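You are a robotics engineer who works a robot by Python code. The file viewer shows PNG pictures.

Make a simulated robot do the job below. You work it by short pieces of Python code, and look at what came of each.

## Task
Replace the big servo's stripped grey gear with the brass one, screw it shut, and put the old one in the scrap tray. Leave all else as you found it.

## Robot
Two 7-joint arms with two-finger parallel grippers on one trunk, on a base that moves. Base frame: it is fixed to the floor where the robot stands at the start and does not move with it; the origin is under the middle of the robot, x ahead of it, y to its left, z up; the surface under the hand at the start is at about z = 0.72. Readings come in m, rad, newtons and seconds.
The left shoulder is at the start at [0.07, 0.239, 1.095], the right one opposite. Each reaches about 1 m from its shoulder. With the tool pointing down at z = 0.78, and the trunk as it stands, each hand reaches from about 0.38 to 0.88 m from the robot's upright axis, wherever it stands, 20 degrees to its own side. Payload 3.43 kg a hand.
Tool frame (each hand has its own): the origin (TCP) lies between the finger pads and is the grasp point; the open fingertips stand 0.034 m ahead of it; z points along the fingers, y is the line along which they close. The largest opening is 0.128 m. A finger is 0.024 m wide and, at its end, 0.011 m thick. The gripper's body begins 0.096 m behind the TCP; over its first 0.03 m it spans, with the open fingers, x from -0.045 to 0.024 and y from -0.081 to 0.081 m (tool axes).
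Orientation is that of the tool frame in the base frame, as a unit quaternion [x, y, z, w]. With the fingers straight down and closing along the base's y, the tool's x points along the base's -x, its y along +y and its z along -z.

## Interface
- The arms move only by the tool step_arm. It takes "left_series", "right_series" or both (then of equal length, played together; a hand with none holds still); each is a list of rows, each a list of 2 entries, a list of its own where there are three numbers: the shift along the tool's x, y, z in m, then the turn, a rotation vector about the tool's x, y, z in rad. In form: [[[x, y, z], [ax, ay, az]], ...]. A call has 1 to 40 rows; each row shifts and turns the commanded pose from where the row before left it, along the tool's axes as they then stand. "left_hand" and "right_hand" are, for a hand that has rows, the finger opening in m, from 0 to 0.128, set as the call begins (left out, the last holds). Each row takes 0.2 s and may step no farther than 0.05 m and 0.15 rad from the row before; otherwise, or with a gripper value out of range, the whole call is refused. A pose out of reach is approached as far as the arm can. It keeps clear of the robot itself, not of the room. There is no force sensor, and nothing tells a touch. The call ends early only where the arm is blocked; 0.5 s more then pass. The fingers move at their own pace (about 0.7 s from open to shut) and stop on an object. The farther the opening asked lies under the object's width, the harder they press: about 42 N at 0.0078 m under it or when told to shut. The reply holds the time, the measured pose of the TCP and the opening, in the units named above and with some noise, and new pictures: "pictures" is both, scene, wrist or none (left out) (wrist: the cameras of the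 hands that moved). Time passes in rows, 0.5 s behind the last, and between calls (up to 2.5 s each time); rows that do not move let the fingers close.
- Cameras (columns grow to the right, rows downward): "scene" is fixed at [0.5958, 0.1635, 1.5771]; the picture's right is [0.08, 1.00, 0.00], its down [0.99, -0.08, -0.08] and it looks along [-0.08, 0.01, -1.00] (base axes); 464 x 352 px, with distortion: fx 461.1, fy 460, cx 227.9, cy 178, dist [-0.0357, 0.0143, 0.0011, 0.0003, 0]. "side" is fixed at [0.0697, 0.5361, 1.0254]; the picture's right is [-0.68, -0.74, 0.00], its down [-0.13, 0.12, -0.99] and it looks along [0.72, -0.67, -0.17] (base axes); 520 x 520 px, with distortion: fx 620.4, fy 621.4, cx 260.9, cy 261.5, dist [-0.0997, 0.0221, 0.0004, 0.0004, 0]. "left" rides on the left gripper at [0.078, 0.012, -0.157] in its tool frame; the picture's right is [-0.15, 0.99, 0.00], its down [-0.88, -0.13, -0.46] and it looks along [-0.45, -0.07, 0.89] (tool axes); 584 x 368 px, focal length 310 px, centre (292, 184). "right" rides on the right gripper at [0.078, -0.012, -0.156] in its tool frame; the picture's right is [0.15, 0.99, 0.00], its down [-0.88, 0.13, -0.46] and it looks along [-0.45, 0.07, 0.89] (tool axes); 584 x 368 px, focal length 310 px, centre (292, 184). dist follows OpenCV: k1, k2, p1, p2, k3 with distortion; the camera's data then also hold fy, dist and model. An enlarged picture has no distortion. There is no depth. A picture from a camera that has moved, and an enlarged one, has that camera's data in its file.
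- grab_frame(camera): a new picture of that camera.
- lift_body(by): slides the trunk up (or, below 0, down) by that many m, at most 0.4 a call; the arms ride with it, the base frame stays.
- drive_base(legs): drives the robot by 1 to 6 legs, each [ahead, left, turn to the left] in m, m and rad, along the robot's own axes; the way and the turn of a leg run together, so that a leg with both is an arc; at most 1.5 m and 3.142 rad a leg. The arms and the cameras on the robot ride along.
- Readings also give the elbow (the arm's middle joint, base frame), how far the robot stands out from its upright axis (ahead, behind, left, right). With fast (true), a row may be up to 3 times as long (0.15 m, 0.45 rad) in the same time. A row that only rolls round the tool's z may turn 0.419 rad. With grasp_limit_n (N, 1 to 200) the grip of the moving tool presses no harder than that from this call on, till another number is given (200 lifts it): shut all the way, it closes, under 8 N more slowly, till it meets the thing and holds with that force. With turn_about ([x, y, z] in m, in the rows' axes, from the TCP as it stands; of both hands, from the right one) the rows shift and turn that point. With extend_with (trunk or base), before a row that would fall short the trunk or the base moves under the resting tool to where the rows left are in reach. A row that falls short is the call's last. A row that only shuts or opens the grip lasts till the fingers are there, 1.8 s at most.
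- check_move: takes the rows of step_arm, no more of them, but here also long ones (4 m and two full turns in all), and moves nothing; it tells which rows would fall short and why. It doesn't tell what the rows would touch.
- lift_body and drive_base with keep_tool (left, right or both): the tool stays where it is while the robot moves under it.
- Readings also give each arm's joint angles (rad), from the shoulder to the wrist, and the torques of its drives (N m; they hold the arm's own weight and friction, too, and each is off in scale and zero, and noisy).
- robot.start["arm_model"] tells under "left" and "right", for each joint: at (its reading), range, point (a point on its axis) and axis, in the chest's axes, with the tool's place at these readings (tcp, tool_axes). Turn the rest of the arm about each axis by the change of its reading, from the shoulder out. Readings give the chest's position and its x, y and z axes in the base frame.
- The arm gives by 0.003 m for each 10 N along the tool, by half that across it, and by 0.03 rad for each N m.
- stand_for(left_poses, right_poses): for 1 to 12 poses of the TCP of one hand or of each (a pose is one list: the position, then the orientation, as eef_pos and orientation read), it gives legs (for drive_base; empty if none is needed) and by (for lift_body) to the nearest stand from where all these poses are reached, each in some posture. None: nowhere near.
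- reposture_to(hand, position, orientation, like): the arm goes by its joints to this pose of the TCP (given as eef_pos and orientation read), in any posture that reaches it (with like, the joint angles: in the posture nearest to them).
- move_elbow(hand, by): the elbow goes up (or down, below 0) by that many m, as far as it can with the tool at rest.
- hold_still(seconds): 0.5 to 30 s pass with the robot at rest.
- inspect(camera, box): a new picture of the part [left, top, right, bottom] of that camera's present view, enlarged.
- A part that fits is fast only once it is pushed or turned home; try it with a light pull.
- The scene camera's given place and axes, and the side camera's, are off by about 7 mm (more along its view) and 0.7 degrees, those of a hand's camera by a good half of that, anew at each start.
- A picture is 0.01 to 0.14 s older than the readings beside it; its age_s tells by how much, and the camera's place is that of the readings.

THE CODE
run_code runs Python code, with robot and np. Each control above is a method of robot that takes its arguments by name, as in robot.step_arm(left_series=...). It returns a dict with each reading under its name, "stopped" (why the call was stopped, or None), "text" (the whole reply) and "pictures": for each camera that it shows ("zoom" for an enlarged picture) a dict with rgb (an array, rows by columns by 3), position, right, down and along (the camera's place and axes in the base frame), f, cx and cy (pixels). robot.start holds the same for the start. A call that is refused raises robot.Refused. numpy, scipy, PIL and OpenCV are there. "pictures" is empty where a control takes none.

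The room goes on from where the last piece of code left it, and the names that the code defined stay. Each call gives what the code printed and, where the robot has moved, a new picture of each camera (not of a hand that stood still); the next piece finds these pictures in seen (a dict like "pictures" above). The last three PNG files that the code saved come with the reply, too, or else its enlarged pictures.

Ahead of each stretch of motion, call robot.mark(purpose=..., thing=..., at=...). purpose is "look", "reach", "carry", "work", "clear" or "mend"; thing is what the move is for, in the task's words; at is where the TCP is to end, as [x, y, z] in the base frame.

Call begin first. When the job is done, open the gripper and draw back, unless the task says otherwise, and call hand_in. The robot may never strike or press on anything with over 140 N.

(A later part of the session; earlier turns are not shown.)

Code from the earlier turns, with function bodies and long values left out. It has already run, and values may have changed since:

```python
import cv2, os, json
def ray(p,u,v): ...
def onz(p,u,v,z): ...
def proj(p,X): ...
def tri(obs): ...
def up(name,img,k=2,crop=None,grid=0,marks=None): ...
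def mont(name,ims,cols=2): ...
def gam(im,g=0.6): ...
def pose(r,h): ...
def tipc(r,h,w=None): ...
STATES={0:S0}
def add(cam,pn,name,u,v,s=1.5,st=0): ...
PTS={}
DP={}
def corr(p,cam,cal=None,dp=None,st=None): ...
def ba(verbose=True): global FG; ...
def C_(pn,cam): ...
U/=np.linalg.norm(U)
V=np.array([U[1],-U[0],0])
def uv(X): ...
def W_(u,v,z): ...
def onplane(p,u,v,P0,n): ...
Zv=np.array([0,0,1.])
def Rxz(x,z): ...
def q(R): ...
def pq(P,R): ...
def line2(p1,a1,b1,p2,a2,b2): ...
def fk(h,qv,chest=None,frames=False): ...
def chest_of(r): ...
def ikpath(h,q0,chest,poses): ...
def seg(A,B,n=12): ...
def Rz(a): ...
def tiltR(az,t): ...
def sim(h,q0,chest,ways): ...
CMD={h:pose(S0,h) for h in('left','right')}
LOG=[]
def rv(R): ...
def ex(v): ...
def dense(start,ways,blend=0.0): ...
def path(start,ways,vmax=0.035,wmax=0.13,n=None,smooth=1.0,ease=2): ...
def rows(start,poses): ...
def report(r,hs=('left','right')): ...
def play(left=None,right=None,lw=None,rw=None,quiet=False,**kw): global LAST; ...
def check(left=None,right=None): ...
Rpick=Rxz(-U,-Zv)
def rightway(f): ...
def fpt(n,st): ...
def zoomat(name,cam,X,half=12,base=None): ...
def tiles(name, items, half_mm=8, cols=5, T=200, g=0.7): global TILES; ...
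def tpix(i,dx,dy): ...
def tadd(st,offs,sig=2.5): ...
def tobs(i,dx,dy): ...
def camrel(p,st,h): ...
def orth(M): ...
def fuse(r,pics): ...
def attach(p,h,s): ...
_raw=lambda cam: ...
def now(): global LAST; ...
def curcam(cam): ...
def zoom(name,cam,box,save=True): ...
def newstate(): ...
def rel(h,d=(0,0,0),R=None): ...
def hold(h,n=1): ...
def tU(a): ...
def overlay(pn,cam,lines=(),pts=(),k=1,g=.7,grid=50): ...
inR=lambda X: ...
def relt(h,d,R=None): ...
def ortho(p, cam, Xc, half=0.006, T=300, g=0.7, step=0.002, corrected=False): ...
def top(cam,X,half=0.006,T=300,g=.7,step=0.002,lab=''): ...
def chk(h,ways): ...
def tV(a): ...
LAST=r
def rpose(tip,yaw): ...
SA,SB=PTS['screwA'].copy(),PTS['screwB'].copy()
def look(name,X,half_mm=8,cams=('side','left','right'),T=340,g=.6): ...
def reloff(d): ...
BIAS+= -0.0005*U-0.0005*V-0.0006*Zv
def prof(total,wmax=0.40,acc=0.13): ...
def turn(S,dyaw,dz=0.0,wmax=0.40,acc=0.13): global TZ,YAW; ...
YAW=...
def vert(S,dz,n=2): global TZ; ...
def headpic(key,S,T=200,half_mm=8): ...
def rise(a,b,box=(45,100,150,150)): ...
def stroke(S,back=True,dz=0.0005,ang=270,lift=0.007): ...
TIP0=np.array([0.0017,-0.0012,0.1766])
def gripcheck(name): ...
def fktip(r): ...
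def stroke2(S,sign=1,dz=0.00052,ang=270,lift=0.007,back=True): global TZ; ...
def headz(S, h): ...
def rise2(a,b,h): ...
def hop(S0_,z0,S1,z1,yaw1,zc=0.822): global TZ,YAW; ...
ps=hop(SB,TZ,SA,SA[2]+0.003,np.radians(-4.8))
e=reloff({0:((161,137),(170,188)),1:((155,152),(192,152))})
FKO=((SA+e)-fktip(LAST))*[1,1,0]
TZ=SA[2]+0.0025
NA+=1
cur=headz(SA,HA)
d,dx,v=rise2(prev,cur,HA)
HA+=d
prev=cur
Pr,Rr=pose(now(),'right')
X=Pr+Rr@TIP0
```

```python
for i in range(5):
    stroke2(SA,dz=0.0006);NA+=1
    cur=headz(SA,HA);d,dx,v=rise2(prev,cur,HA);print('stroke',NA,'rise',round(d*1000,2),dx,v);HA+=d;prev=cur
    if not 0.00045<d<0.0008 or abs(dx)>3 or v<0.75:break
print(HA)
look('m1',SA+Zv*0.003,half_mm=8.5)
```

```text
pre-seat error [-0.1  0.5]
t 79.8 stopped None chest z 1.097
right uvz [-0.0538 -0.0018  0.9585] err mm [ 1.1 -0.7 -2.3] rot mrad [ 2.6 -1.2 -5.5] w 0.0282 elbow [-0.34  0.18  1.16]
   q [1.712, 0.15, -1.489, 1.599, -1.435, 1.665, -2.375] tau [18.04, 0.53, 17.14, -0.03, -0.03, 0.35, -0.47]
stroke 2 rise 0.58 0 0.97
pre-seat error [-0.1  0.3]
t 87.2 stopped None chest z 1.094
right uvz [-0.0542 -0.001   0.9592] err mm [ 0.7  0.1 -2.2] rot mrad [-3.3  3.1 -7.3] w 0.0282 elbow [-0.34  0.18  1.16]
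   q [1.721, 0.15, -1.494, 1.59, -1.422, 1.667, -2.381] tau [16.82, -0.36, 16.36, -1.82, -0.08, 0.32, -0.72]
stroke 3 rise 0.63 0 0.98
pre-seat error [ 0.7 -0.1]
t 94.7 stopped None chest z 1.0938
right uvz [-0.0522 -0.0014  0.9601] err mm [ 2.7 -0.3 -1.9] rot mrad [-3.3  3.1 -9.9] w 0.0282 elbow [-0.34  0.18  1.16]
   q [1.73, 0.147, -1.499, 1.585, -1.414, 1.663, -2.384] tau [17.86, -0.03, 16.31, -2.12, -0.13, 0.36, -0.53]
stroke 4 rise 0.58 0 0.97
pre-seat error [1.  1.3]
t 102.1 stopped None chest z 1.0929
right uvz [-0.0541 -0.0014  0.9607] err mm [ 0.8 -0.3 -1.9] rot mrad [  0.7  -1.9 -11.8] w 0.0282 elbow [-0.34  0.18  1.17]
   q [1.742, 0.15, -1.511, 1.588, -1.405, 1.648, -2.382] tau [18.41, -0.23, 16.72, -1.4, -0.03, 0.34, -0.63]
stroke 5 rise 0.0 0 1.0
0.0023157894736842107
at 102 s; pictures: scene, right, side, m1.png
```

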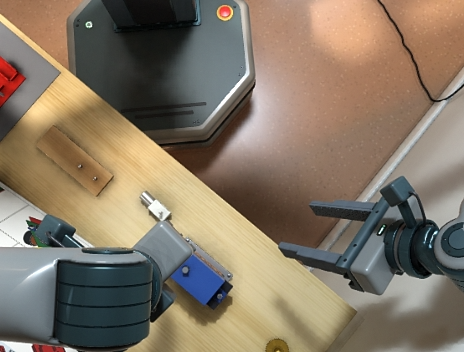

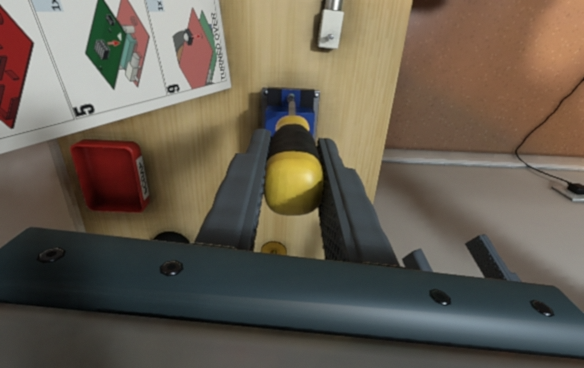

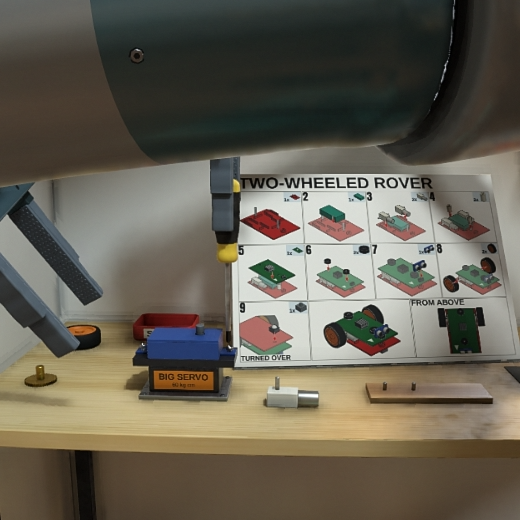

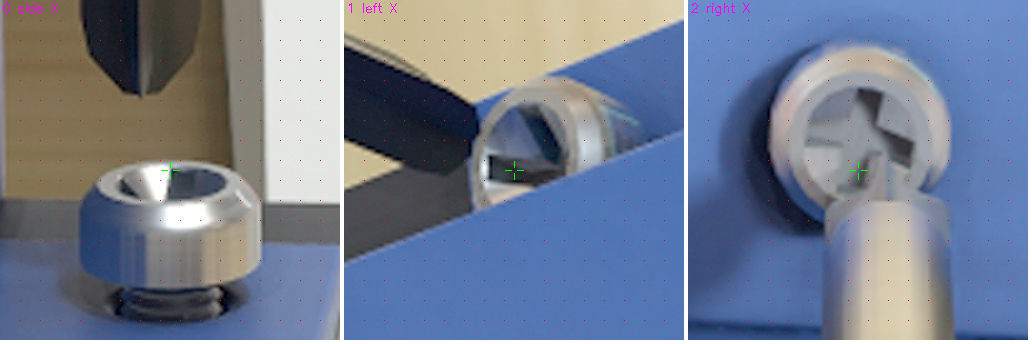

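```python
robot.mark(purpose='mend',thing='second cover screw',at=CMD['right'][0].tolist())
r=play(right=turn(SA,-np.radians(280),0,wmax=0.415,acc=0.2))
look('m1',SA+Zv*0.003,half_mm=8.5)
Pr,Rr=pose(now(),'right');X=Pr+Rr@TIP0
mont('m2',[top('right',X+Zv*0.004,half=0.006,T=400,g=.6),top('right',SA+Zv*HA,half=0.006,T=400,g=.6)],2)
print(uv(fktip(LAST)+FKO),np.degrees(YAW))
```

```text
t 105.2 stopped None chest z 1.094
right uvz [-0.0549 -0.0032  0.9621] err mm [ 1.9 -1.4 -0.5] rot mrad [-6.2  1.3 -6.1] w 0.0282 elbow [-0.35  0.14  1.28]
   q [2.051, 0.101, -1.939, 1.59, -1.08, 1.285, 2.377] tau [17.43, 1.93, 14.09, -4.77, -0.09, 0.35, -0.5]
[-0.0556  0.0017  0.791 ] -14.799999999999995
at 105 s; pictures: scene, right, side, m1.png, m2.png
```

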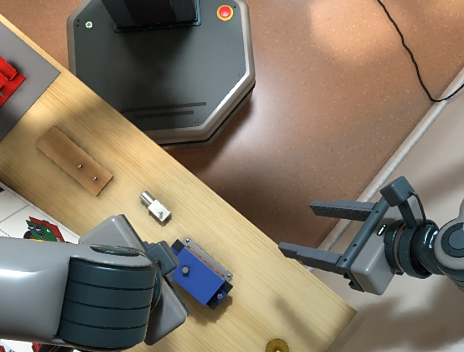

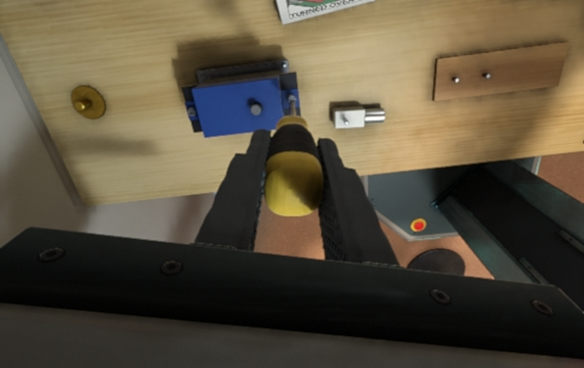

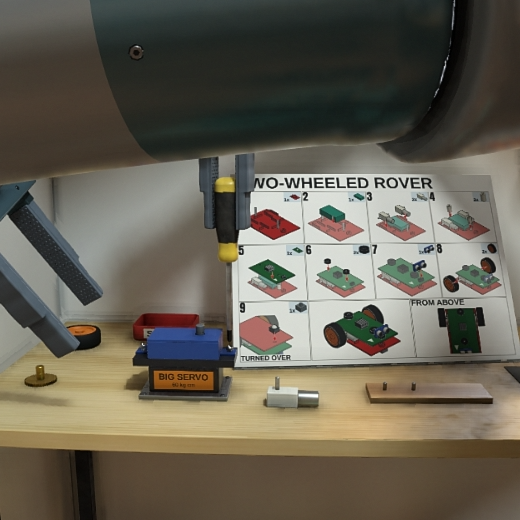

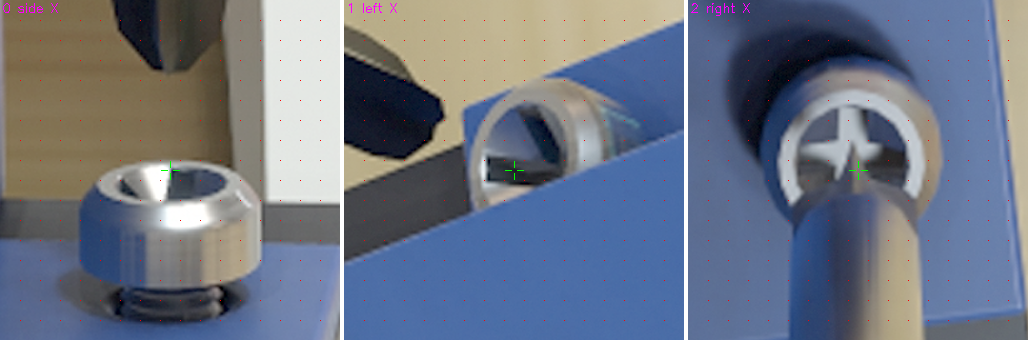

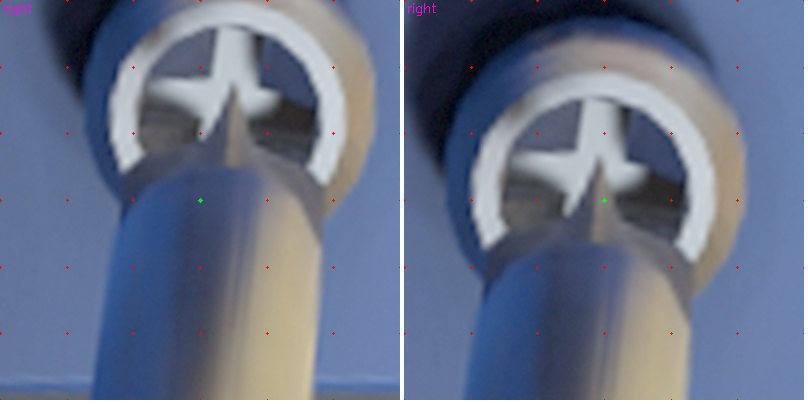

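```python
e=reloff({0:((171,72),(171,182)),1:((100,113),(180,152))})
print(TZ-(SA[2]+HA))
BIAS[2]+=e[2]-(TZ-(SA[2]+HA))-0.0003;TZ=SA[2]+HA+0.0025
FKO=((SA+e)-fktip(LAST))*[1,1,0];print(FKO@U,FKO@V)
robot.mark(purpose='work',thing='second cover screw',at=rpose(SA+Zv*(HA-0.0045),YAW)[0].tolist())
stroke2(SA,dz=0.0012,back=False,ang=280);NA+=1
cur=headz(SA,HA);d,dx,v=rise2(prev,cur,HA);print('stroke',NA,'rise',round(d*1000,2),dx,v);HA+=d;prev=cur
look('m1',SA+Zv*0.003,half_mm=8.5)
```

```text
offset uvz mm [ 0.   -0.48  5.76] res [0.18 0.18] [0.32 0.32]
0.0030842105263159114
0.00046736326901158096 0.00027494623650282647
pre-seat error [ 0.  -0.5]
t 109.8 stopped None chest z 1.0935
right uvz [-0.0544 -0.0008  0.9612] err mm [0.6 0.2 0.3] rot mrad [-1.2 -2.6 -3.6] w 0.0282 elbow [-0.34  0.18  1.17]
   q [1.744, 0.148, -1.518, 1.59, -1.405, 1.642, -2.386] tau [18.35, -0.76, 15.92, -1.69, -0.09, 0.33, -0.43]
stroke 6 rise 0.63 -1 0.97
at 110 s; pictures: scene, right, side, m1.png
```

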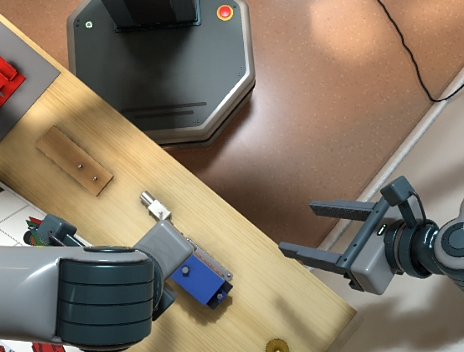

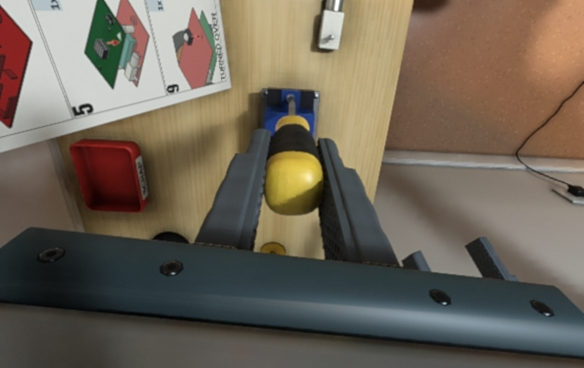

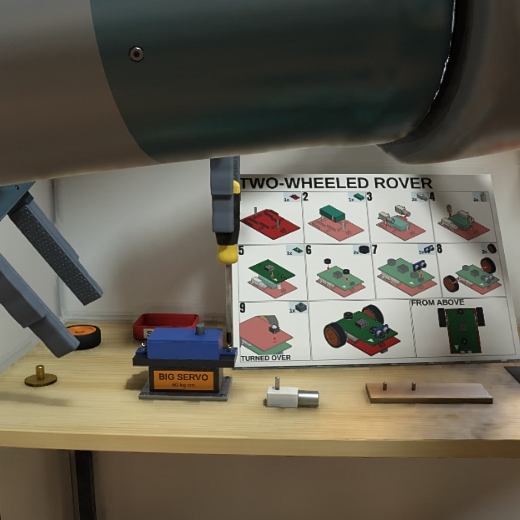

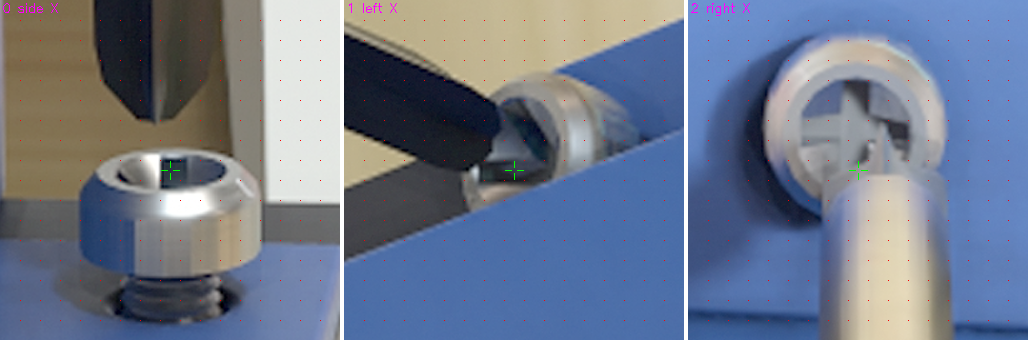

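```python
r=play(right=turn(SA,-np.radians(184),0,wmax=0.415,acc=0.2),quiet=True)
look('m2',SA+Zv*0.003,half_mm=8.5)
S=SA
ps=vert(S,-0.0072,3)+vert(S,0,1)+turn(S,np.radians(184),0.0003,wmax=0.415,acc=0.15)+vert(S,0,1)+vert(S,0.0075,2)
r=play(right=ps)
cur=headz(SA,HA);d,dx,v=rise2(prev,cur,HA);print('rise',round(d*1000,2),dx,v);HA+=d;prev=cur
look('m1',SA+Zv*0.003,half_mm=8.5)
```

```text
t 116.0 stopped None chest z 1.0981
right uvz [-0.0537 -0.0029  0.9606] err mm [ 1.2 -1.8 -0.9] rot mrad [-0.7  1.9 -9.9] w 0.0282 elbow [-0.34  0.18  1.16]
   q [1.73, 0.148, -1.508, 1.592, -1.415, 1.651, -2.381] tau [18.53, 0.75, 16.7, -1.38, -0.21, 0.26, -0.55]
rise 0.0 0 0.98
at 116 s; pictures: scene, side, m2.png, m1.png
```

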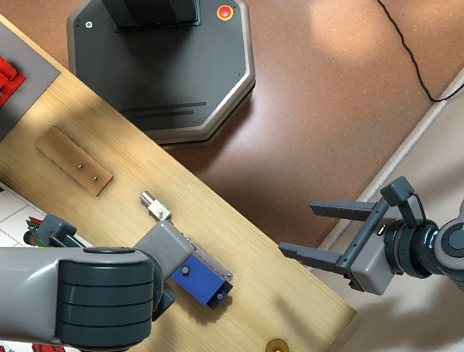

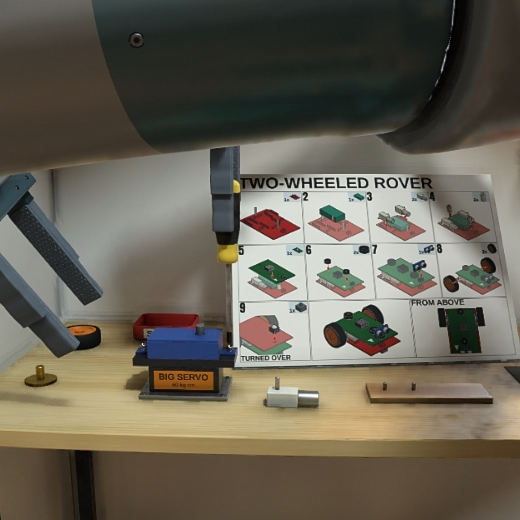

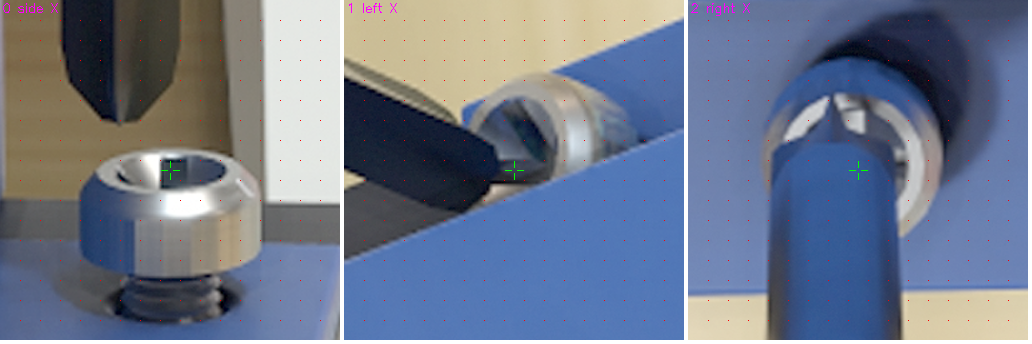

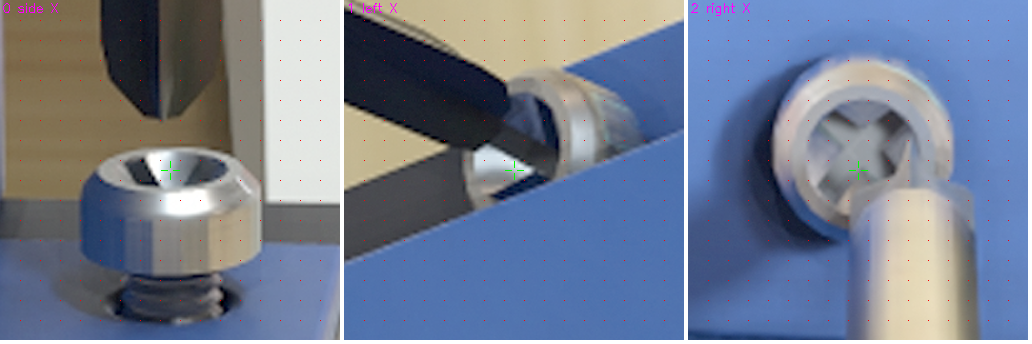

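```python
mont('m2',[top('right',SA+Zv*HA,half=0.007,T=350,g=.6)],1)
robot.mark(purpose='mend',thing='second cover screw',at=CMD['right'][0].tolist())
r=play(right=turn(SA,-np.radians(228),0,wmax=0.415,acc=0.2))
look('m1',SA+Zv*0.003,half_mm=8.5)
def axis_off(cam,S,z0,z1,wid=0.0056,show=None):
    # sideways offset (m) of the dark blade from the upright through S, and that direction
    b=curcam(cam);X=S*[1,1,0]+Zv*(z0+z1)/2;c=corr(b,cam);dist=(X-c['position'])@c['along']
    p=zoomat('tmp',cam,X,max(6,0.014/dist*c['f']),b);c=corr(p,cam)
    n=np.cross(X-c['position'],Zv);n/=np.linalg.norm(n)
    ss=np.arange(-0.008,0.00801,0.00005);zs=np.linspace(z1,z0,40)
    G=np.array([[proj(c,S*[1,1,0]+n*s+Zv*z) for s in ss[[0,-1]]] for z in zs])
    t=np.linspace(0,1,len(ss))[None,:,None];M=(G[:,:1]*(1-t)+G[:,1:]*t).astype(np.float32)
    im=cv2.remap(p['rgb'],M[...,0],M[...,1],cv2.INTER_LINEAR)
    pr=np.log(im.astype(float).max(2)+8);g=np.median(np.gradient(cv2.GaussianBlur(pr,(0,0),1.5),axis=1),0)
    best=(-9,0,0)
    for w in range(int(0.0042/5e-5),int(0.0064/5e-5)):
        sc_=np.minimum(-g[:-w],g[w:])+0.25*(g[w:]-g[:-w]);i=int(np.argmax(sc_))
        if sc_[i]>best[0]:best=(sc_[i],i,w)
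    _,i,w=best
    if show is not None:
        v=cv2.resize(gam(im,.6),None,fx=1,fy=2);v[:,[i,i+w]]=(0,255,0);show.append(v)
    return (ss[i]+ss[i+w])/2,n,w*5e-5
sh=[];zt=SA[2]+HA+0.003
for cam in('side','left'): print(axis_off(cam,SA,zt+0.004,zt+0.010,show=sh))
mont('m3',sh,2)
```

```text
t 118.9 stopped None chest z 1.0958
right uvz [-0.0554 -0.003   0.9591] err mm [ 2.4 -2.2 -2.4] rot mrad [-3.7  4.3 -3.8] w 0.0282 elbow [-0.36  0.16  1.26]
   q [1.976, 0.127, -1.845, 1.599, -1.168, 1.361, 1.515] tau [16.34, 1.18, 14.8, -4.33, -0.1, 0.14, -0.47]
(np.float64(-0.0002750000000000469), array([-0.6356, -0.772 ,  0.    ]), 0.00415)
(np.float64(0.0010249999999999452), array([-0.9793, -0.2024,  0.    ]), 0.00585)
at 119 s; pictures: scene, right, side, m2.png, m1.png, m3.png
```

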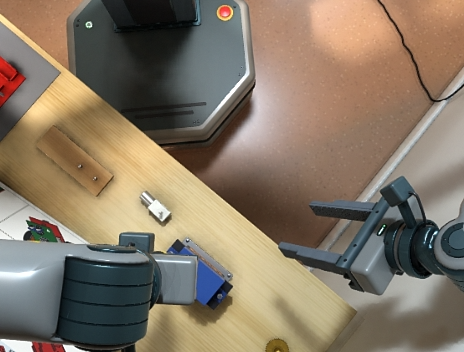

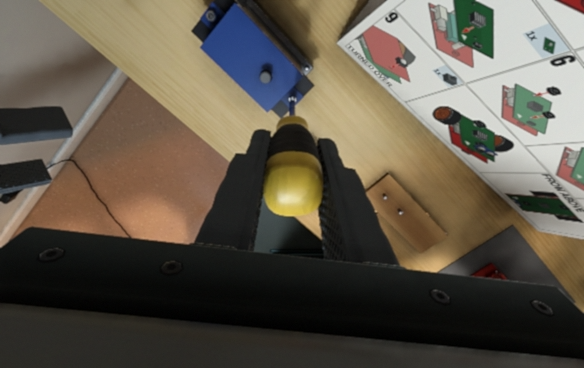

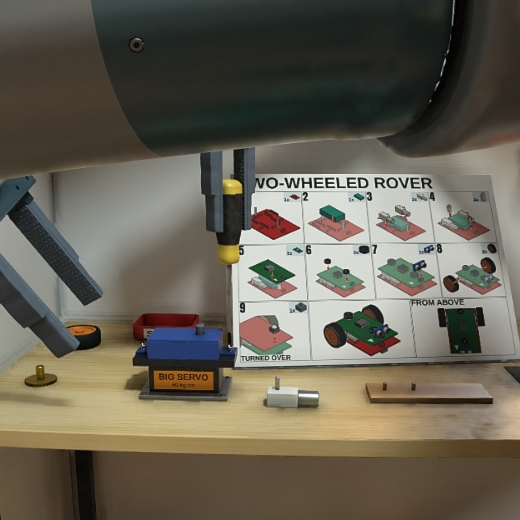

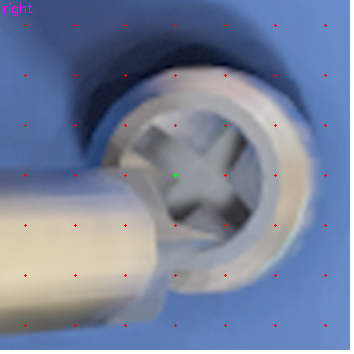

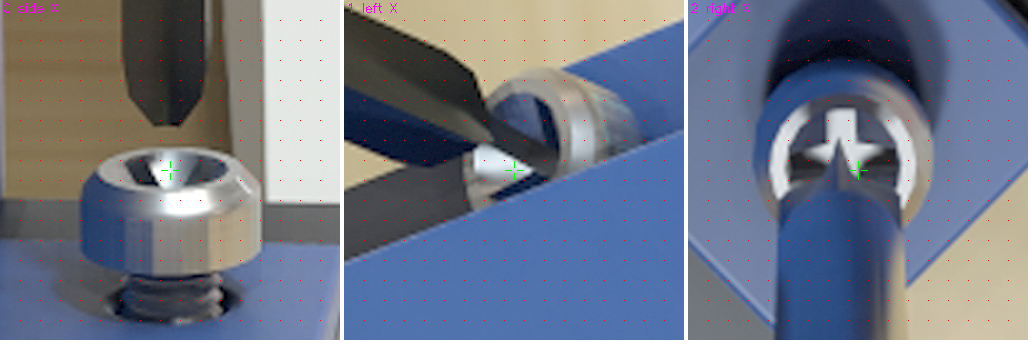

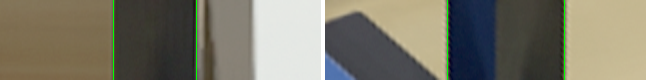

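```python
robot.mark(purpose='work',thing='second cover screw',at=(CMD['right'][0]-Zv*0.007).tolist())
ps=vert(S,-0.007,3)+vert(S,0,1)+turn(S,np.radians(228),0.0003,wmax=0.415,acc=0.15)+vert(S,0,1)+vert(S,0.0075,2)
r=play(right=ps)
cur=headz(SA,HA);d,dx,v=rise2(prev,cur,HA);print('rise',round(d*1000,2),dx,v);HA+=d;prev=cur;print(HA)
look('m1',SA+Zv*0.003,half_mm=8.5)
look('m2',SB+Zv*0.003,half_mm=8.5)
```

```text
t 122.8 stopped None chest z 1.0957
right uvz [-0.053  -0.0035  0.9612] err mm [ 1.9 -2.4 -1.1] rot mrad [ 1.4 -3.8 -7.3] w 0.0282 elbow [-0.34  0.18  1.17]
   q [1.744, 0.148, -1.524, 1.593, -1.403, 1.637, -2.382] tau [18.0, -0.54, 15.97, -1.2, -0.01, 0.34, -0.5]
rise 0.0 0 0.97
0.0029473684210526317
at 123 s; pictures: scene, right, side, m1.png, m2.png
```

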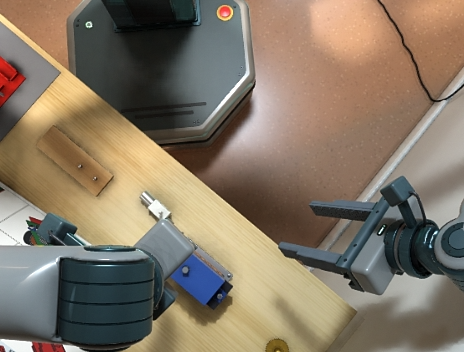

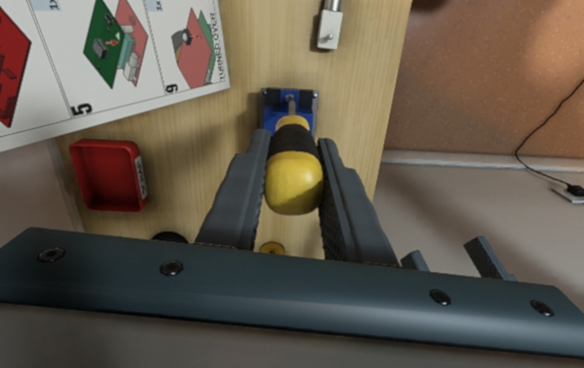

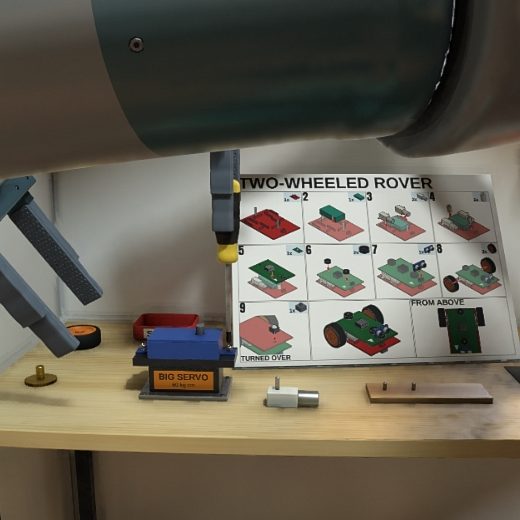

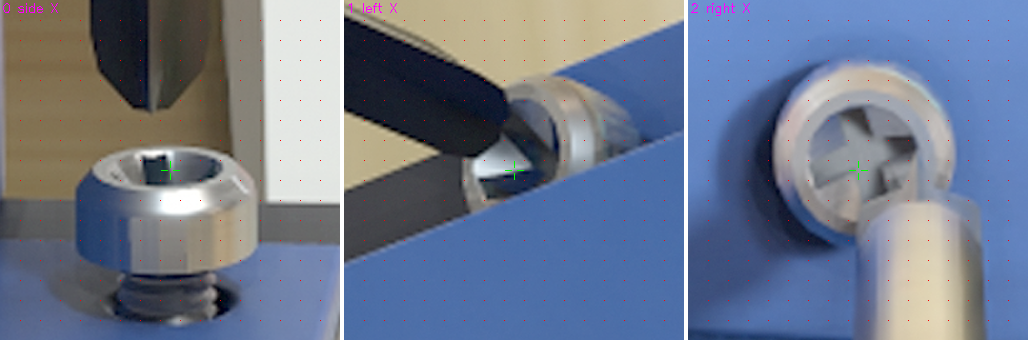

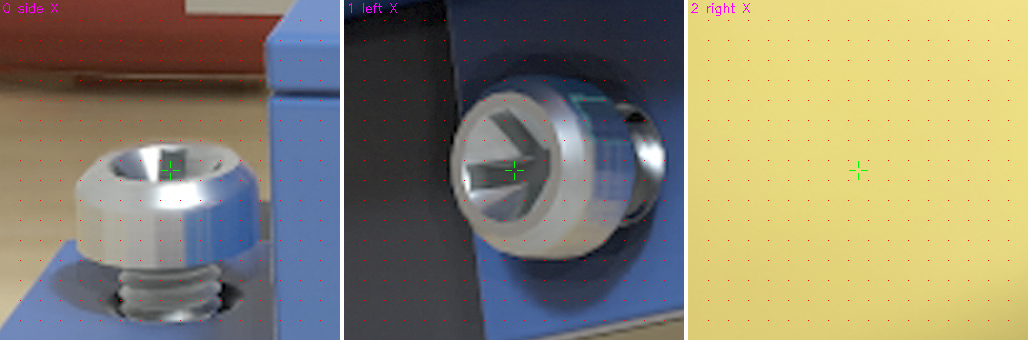

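```python
RA_END=CMD['right'];YA_END=YAW
Rpk=(W_(-0.21,-0.13,0.99),tU(np.radians(15))@CMD['right'][1])
rp=path(CMD['right'],[rel('right',(0,0,0.035)),Rpk],vmax=0.03,smooth=1.0)
LB=np.array([0.0004,0.0019,0.003])  # left: reading minus command, in u,v,z
def Lcmd(u,v,z,R=Rpick): return (W_(u-LB[0],v-LB[1],z-LB[2]),R)
UC,VC=-0.0005,0.0004
lp=hold('left',4)+path(CMD['left'],[Lcmd(0.01,-0.02,0.885),Lcmd(UC,VC,0.845)],vmax=0.03,smooth=1.5)
n=max(len(lp),len(rp));print(len(lp),len(rp));check(lp+[lp[-1]]*(n-len(lp)),rp+[rp[-1]]*(n-len(rp)))
robot.mark(purpose='reach',thing='servo cover',at=W_(UC,VC,0.811).tolist())
r=play(lp,rp)
st4=newstate()
tiles('m1',[('left',n) for n in ['c1','c4','shaft','mot',('F','left',1,1),('F','left',1,-1)]]+[('side',('F','left',1,1)),('side',('F','left',1,-1))]+[('right',n) for n in ['c1','c4','shaft','c3',('F','left',1,1),('F','left',1,-1),'mot']])
```

```text
14 10
every row is in reach
t 126.5 stopped None chest z 1.0975
left uvz [0.0006 0.0021 0.8442] err mm [1.5 3.6 2.2] rot mrad [ 0.8 -1.8 -3. ] w 0.0751 elbow [ 0.11 -0.32  1.06]
   q [1.473, 0.464, -1.463, 1.723, -1.656, 1.648, -1.11] tau [25.52, 1.79, 10.28, 3.28, 0.05, 0.17, -0.41]
right uvz [-0.2077 -0.1322  0.9888] err mm [ 2.3 -2.2 -1.2] rot mrad [ -2.4   5.1 -12.5] w 0.0282 elbow [-0.37  0.19  1.22]
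   q [1.857, 0.215, -1.414, 2.344, -1.477, 1.48, -1.669] tau [12.94, -0.75, 13.74, -2.5, -0.66, 0.02, -0.37]
at 127 s; pictures: scene, right, left, side, m1.png
```

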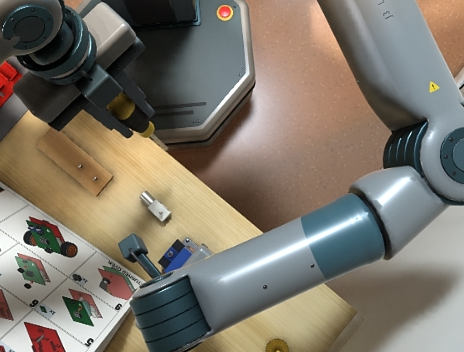

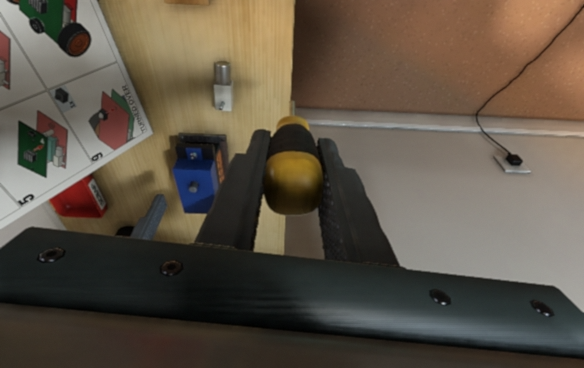

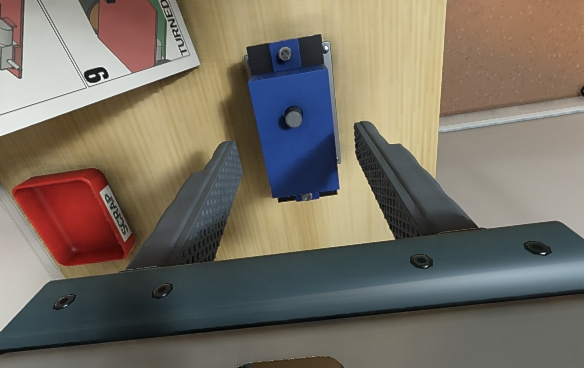

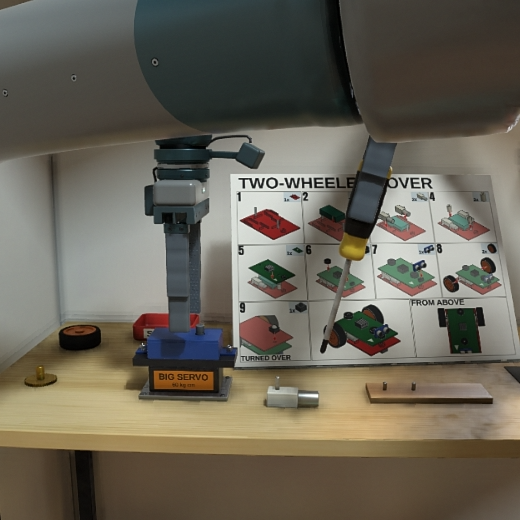

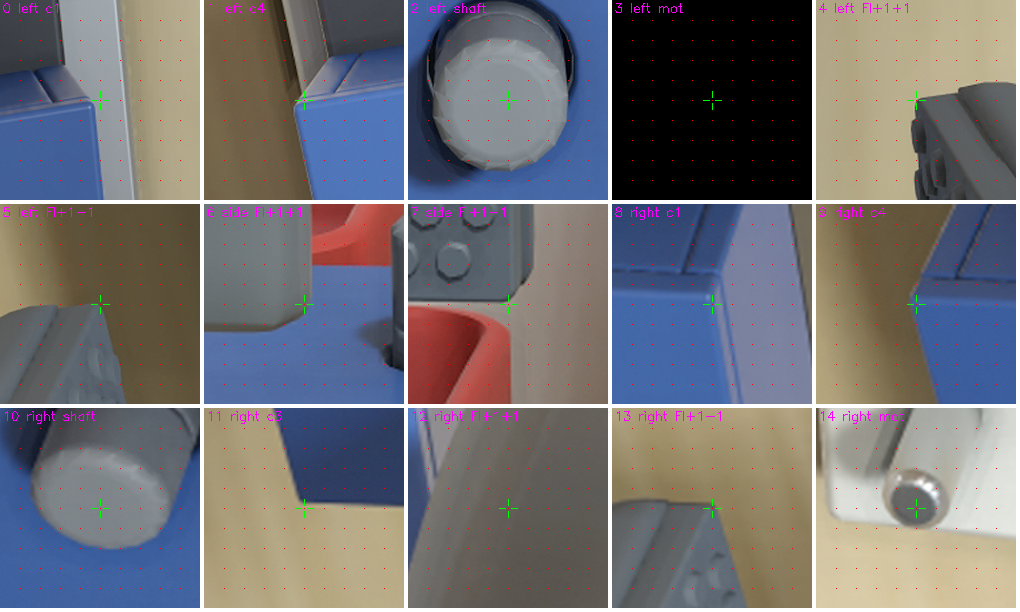

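```python
tadd(st4,{0:(-6,4),1:(-9,6),2:(-8,9),4:(0,-1),5:(0,1),6:(7,-3),7:(5,-4),8:(1,-12),9:(-5,-8),10:(0,-2),11:(-3,-5),13:(1,-3),14:(-1,-3)})
ba(False)
def truepose(st,h):
    P,R=pose(STATES[st],h);d=DP[(st,h)];return P+d[:3],ex(d[3:])@R
P,R=truepose(st4,'left');cc=np.mean([PTS[k] for k in('c1','c2','c3','c4')],0)
print(uv(P),rv(R@Rpick.T)*1000,uv(cc),uv(PTS['shaft']),uv(PTS['brass']))
goal=np.array([cc[0],cc[1],0.811]);dlt=goal-P;print(dlt@U,dlt@V,dlt[2])
tgt=(CMD['left'][0]+dlt,CMD['left'][1])
r=play(left=path(CMD['left'],[(tgt[0]+Zv*0.02,tgt[1]),tgt],vmax=0.018),quiet=True)
r=play(left=hold('left'),lw=0.0,grasp_limit_n=20)
COVER_CMD=CMD['left'];COVER_Q=r['left_joint angles']
```

```text
[-0.0007  0.0016  0.8445] [ 0.7535 -1.4594 -2.9424] [-0.0007  0.0004  0.7945] [-0.0189  0.0004  0.8068] [0.2001 0.0163 0.7419]
-3.755368846111345e-05 -0.0011250466045363051 -0.03351550330241293
t 129.4 stopped None chest z 1.0975
left uvz [-0.     -0.0004  0.8096] err mm [0.9 2.2 1.1] rot mrad [ 1.8  0.8 -3.8] w 0.0512 elbow [ 0.11 -0.32  1.04]
   q [1.426, 0.468, -1.485, 1.714, -1.7, 1.607, -1.121] tau [25.59, 0.84, 9.82, 3.18, 0.1, 0.29, -0.4]
at 129 s; pictures: scene, left, side
```

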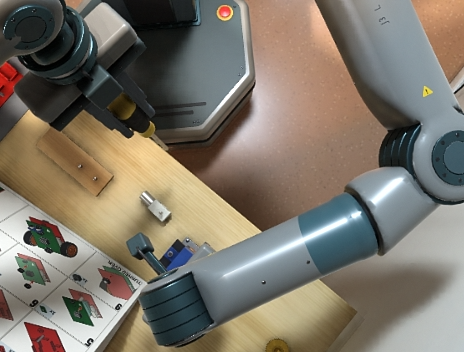

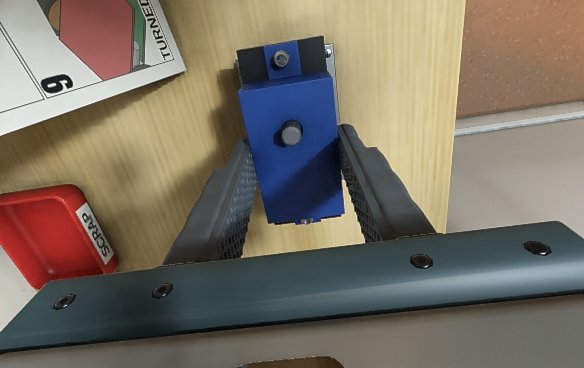

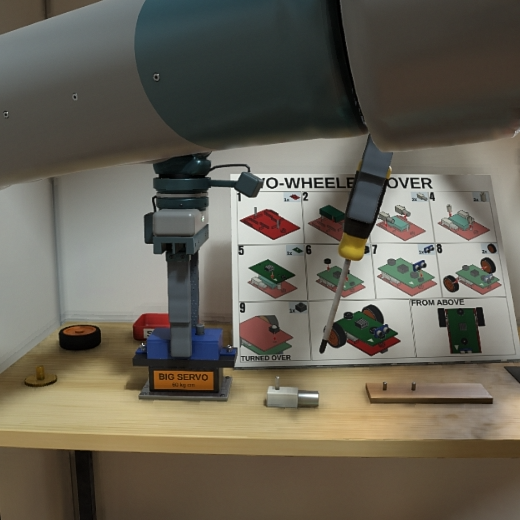

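```python
REF={}
REF['covL']=zoom('cl','left',[215,20,365,240],False);REF['covS']=zoom('cs','side',[128,310,240,405],False)
robot.mark(purpose='carry',thing='servo cover',at=W_(0.125,-0.072,0.761).tolist())
r=play(left=path(CMD['left'],[rel('left',(0,0,0.008))],vmax=0.004,ease=1))
p=zoom('tmp','side',[128,310,240,405],False);q_=zoom('tmp2','left',[215,20,365,240],False)
mont('m1',[gam(REF['covS']['rgb']),gam(p['rgb']),gam(REF['covL']['rgb'])[:,130:450],gam(q_['rgb'])[:,130:450]],2)
```

```text
t 130.6 stopped None chest z 1.0975
left uvz [-0.0011 -0.0006  0.8188] err mm [-0.2  2.   2.3] rot mrad [-0.8  1.8 -3.8] w 0.0512 elbow [ 0.11 -0.32  1.05]
   q [1.436, 0.466, -1.478, 1.717, -1.688, 1.618, -1.117] tau [26.29, 1.81, 10.44, 3.81, 0.19, 0.33, -0.49]
at 131 s; pictures: scene, left, side, m1.png
```

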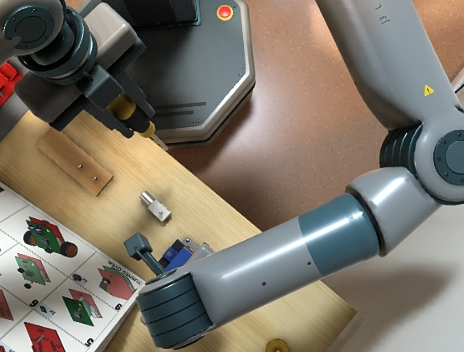

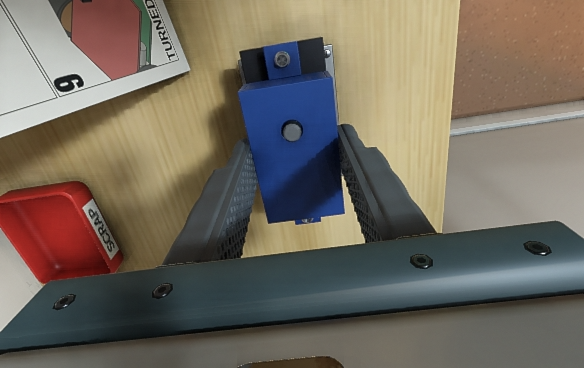

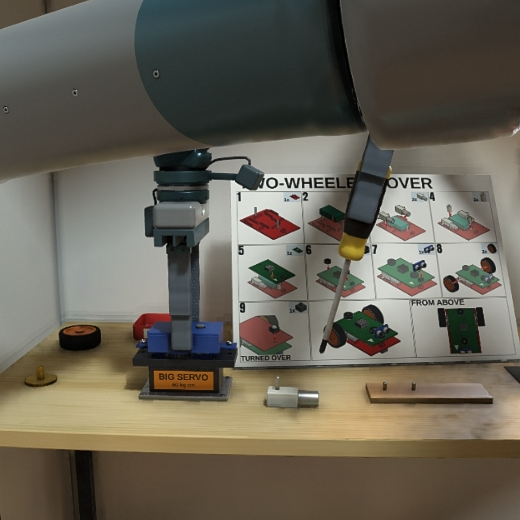

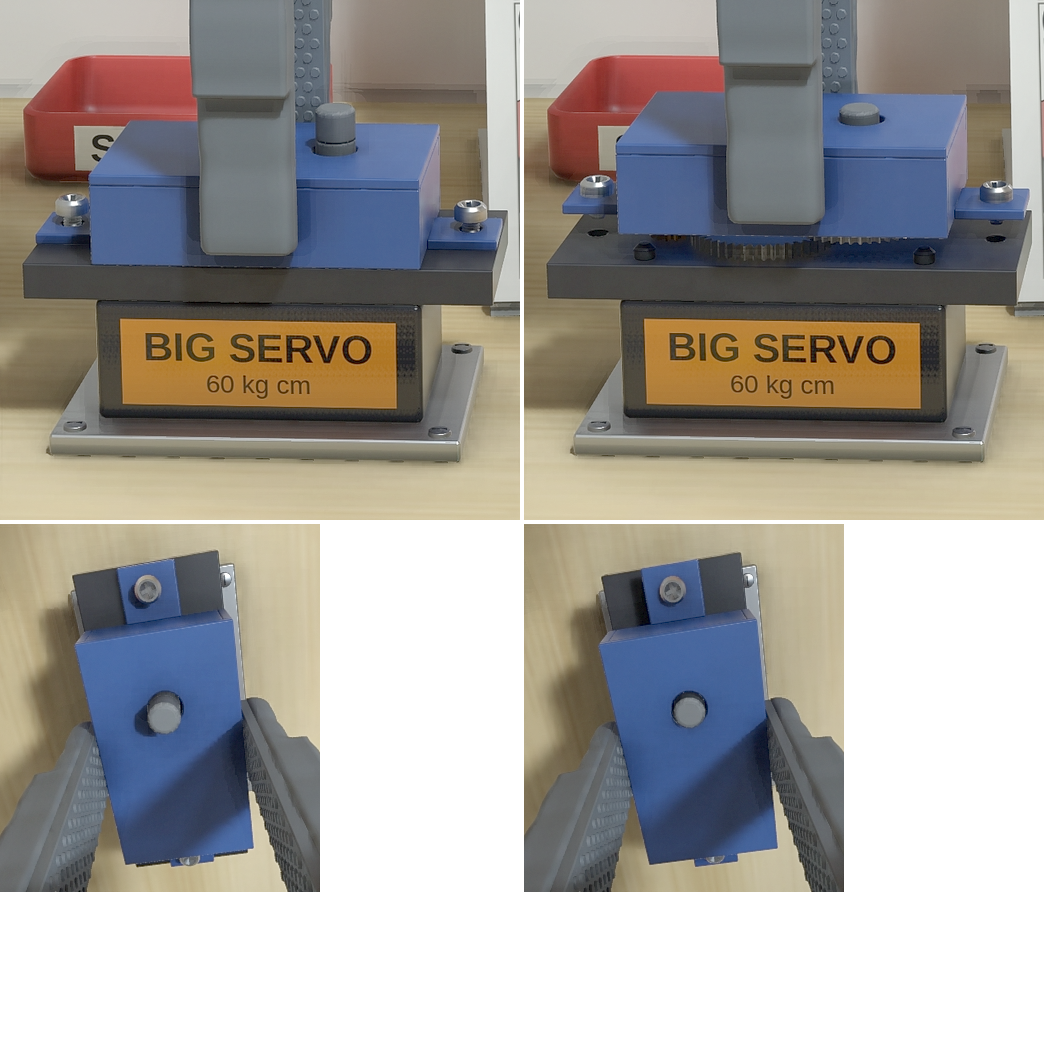

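```python
P0=COVER_CMD[0]
park=(P0+0.126*U-0.072*V-0.0497*Zv,COVER_CMD[1])
ways=[(P0+0.062*Zv,Rpick),(park[0]*[1,1,0]+(P0[2]+0.045)*Zv,Rpick),(park[0]+0.012*Zv,Rpick)]
lp=path(CMD['left'],ways,vmax=0.018,smooth=1.0)+path(ways[-1],[park],vmax=0.005,ease=1)
print([(uv(p)-uv(P0)).round(3).tolist() for p,_ in lp])
r=play(left=lp)
PARK_CMD=CMD['left']
p=zoom('tmp','side',[20,330,150,430],False);q_=zoom('tmp2','side',[135,305,240,385],False)
mont('m1',[gam(p['rgb']),gam(q_['rgb'])],2)
```

```text
[[0.0, 0.0, 0.012], [0.0, 0.0, 0.026], [0.0, 0.0, 0.043], [0.002, -0.001, 0.059], [0.014, -0.008, 0.06], [0.03, -0.017, 0.058], [0.045, -0.026, 0.056], [0.06, -0.034, 0.054], [0.075, -0.043, 0.052], [0.091, -0.052, 0.05], [0.106, -0.061, 0.048], [0.12, -0.069, 0.045], [0.126, -0.072, 0.033], [0.126, -0.072, 0.015], [0.126, -0.072, -0.002], [0.126, -0.072, -0.02], [0.126, -0.072, -0.033], [0.126, -0.072, -0.038], [0.126, -0.072, -0.04], [0.126, -0.072, -0.044], [0.126, -0.072, -0.048], [0.126, -0.072, -0.05]]
t 135.3 stopped None chest z 1.0866
left uvz [ 0.1245 -0.0725  0.7616] err mm [-0.6  2.1  2.8] rot mrad [ 0.8 -1.8 -5.7] w 0.0 elbow [ 0.14 -0.41  1.02]
   q [1.384, 0.688, -1.511, 1.627, -1.724, 1.518, -1.422] tau [24.69, 3.22, 9.68, 3.44, -0.02, 0.2, -0.47]
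at 135 s; pictures: scene, left, side, m1.png
```

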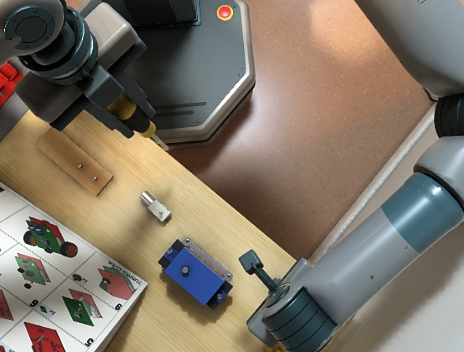

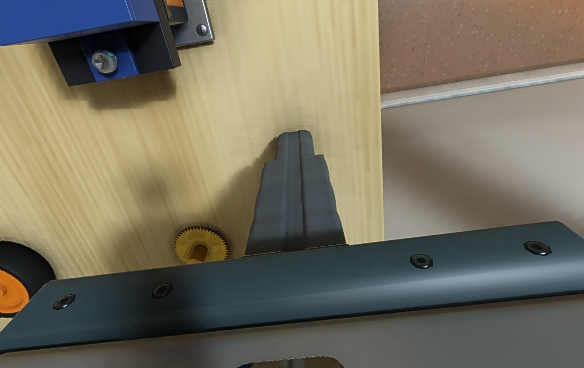

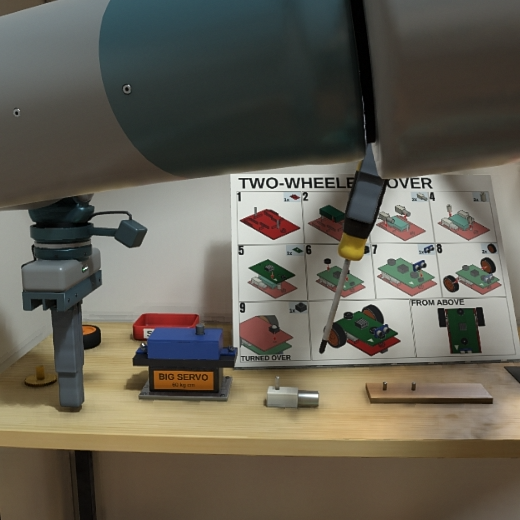

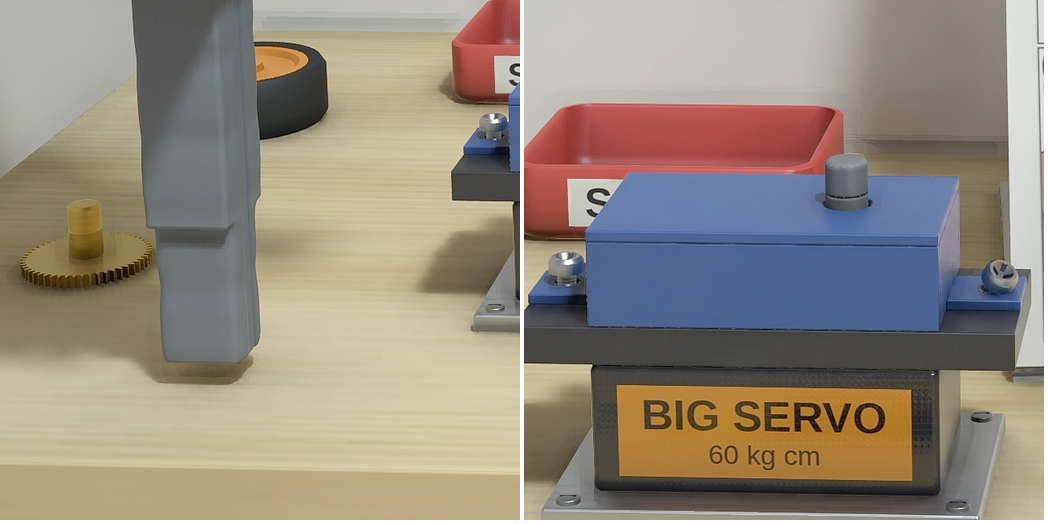

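```python
print(LOG[-1]['text'])
X=SA+Zv*0.001
tiles('m1',[('side',('A',X)),('scene',('A',X)),('right',('A',X)),('side',('B',SB)),('scene',('B',SB)),('left',('B',SB))],half_mm=13.6,cols=3,T=340,g=.6)
a=zoom('tmp','scene',[156,232,236,313],False);b=zoom('tmp2','right',[160,125,235,220],False)
mont('m2',[up(None,gam(a['rgb']),1.5),up(None,gam(b['rgb'])[:,120:460],1.5)],2)
```

```text
time: 135.3
left_eef_pos: [0.7264, 0.2358, 0.7616]
left_orientation: [-0.38, 0.925, 0.0, 0.001]
left_width: 0.0
left_joint angles: [1.384, 0.688, -1.511, 1.627, -1.724, 1.518, -1.422]
left_joint torques: [24.69, 3.22, 9.68, 3.44, -0.02, 0.2, -0.47]
left_elbow: [0.4953, 0.4884, 1.0217]
right_eef_pos: [0.4495, 0.0462, 0.9883]
right_orientation: [-0.335, 0.934, 0.054, 0.116]
right_width: 0.0282
right_joint angles: [1.873, 0.215, -1.396, 2.33, -1.452, 1.485, -1.681]
right_joint torques: [12.96, 0.8, 13.76, -4.03, -0.6, 0.05, -0.57]
right_elbow: [0.5563, -0.2981, 1.218]
left joints allow a turn about the tool's z of: [1.571, -4.538]
trunk travel left (down, up): [-0.575, 0.365]
robot x, y, heading: [0.0811, -0.0018, 0.005]
stands out: [0.708, 0.299, 0.563, 0.377]
chest position: [0.0863, 0.0006, 1.0866]
chest axes: [[1.0, 0.0, -0.0043], [0.0, 1.0, -0.001], [0.0043, 0.001, 1.0]]
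at 135 s; pictures: m1.png, m2.png
```

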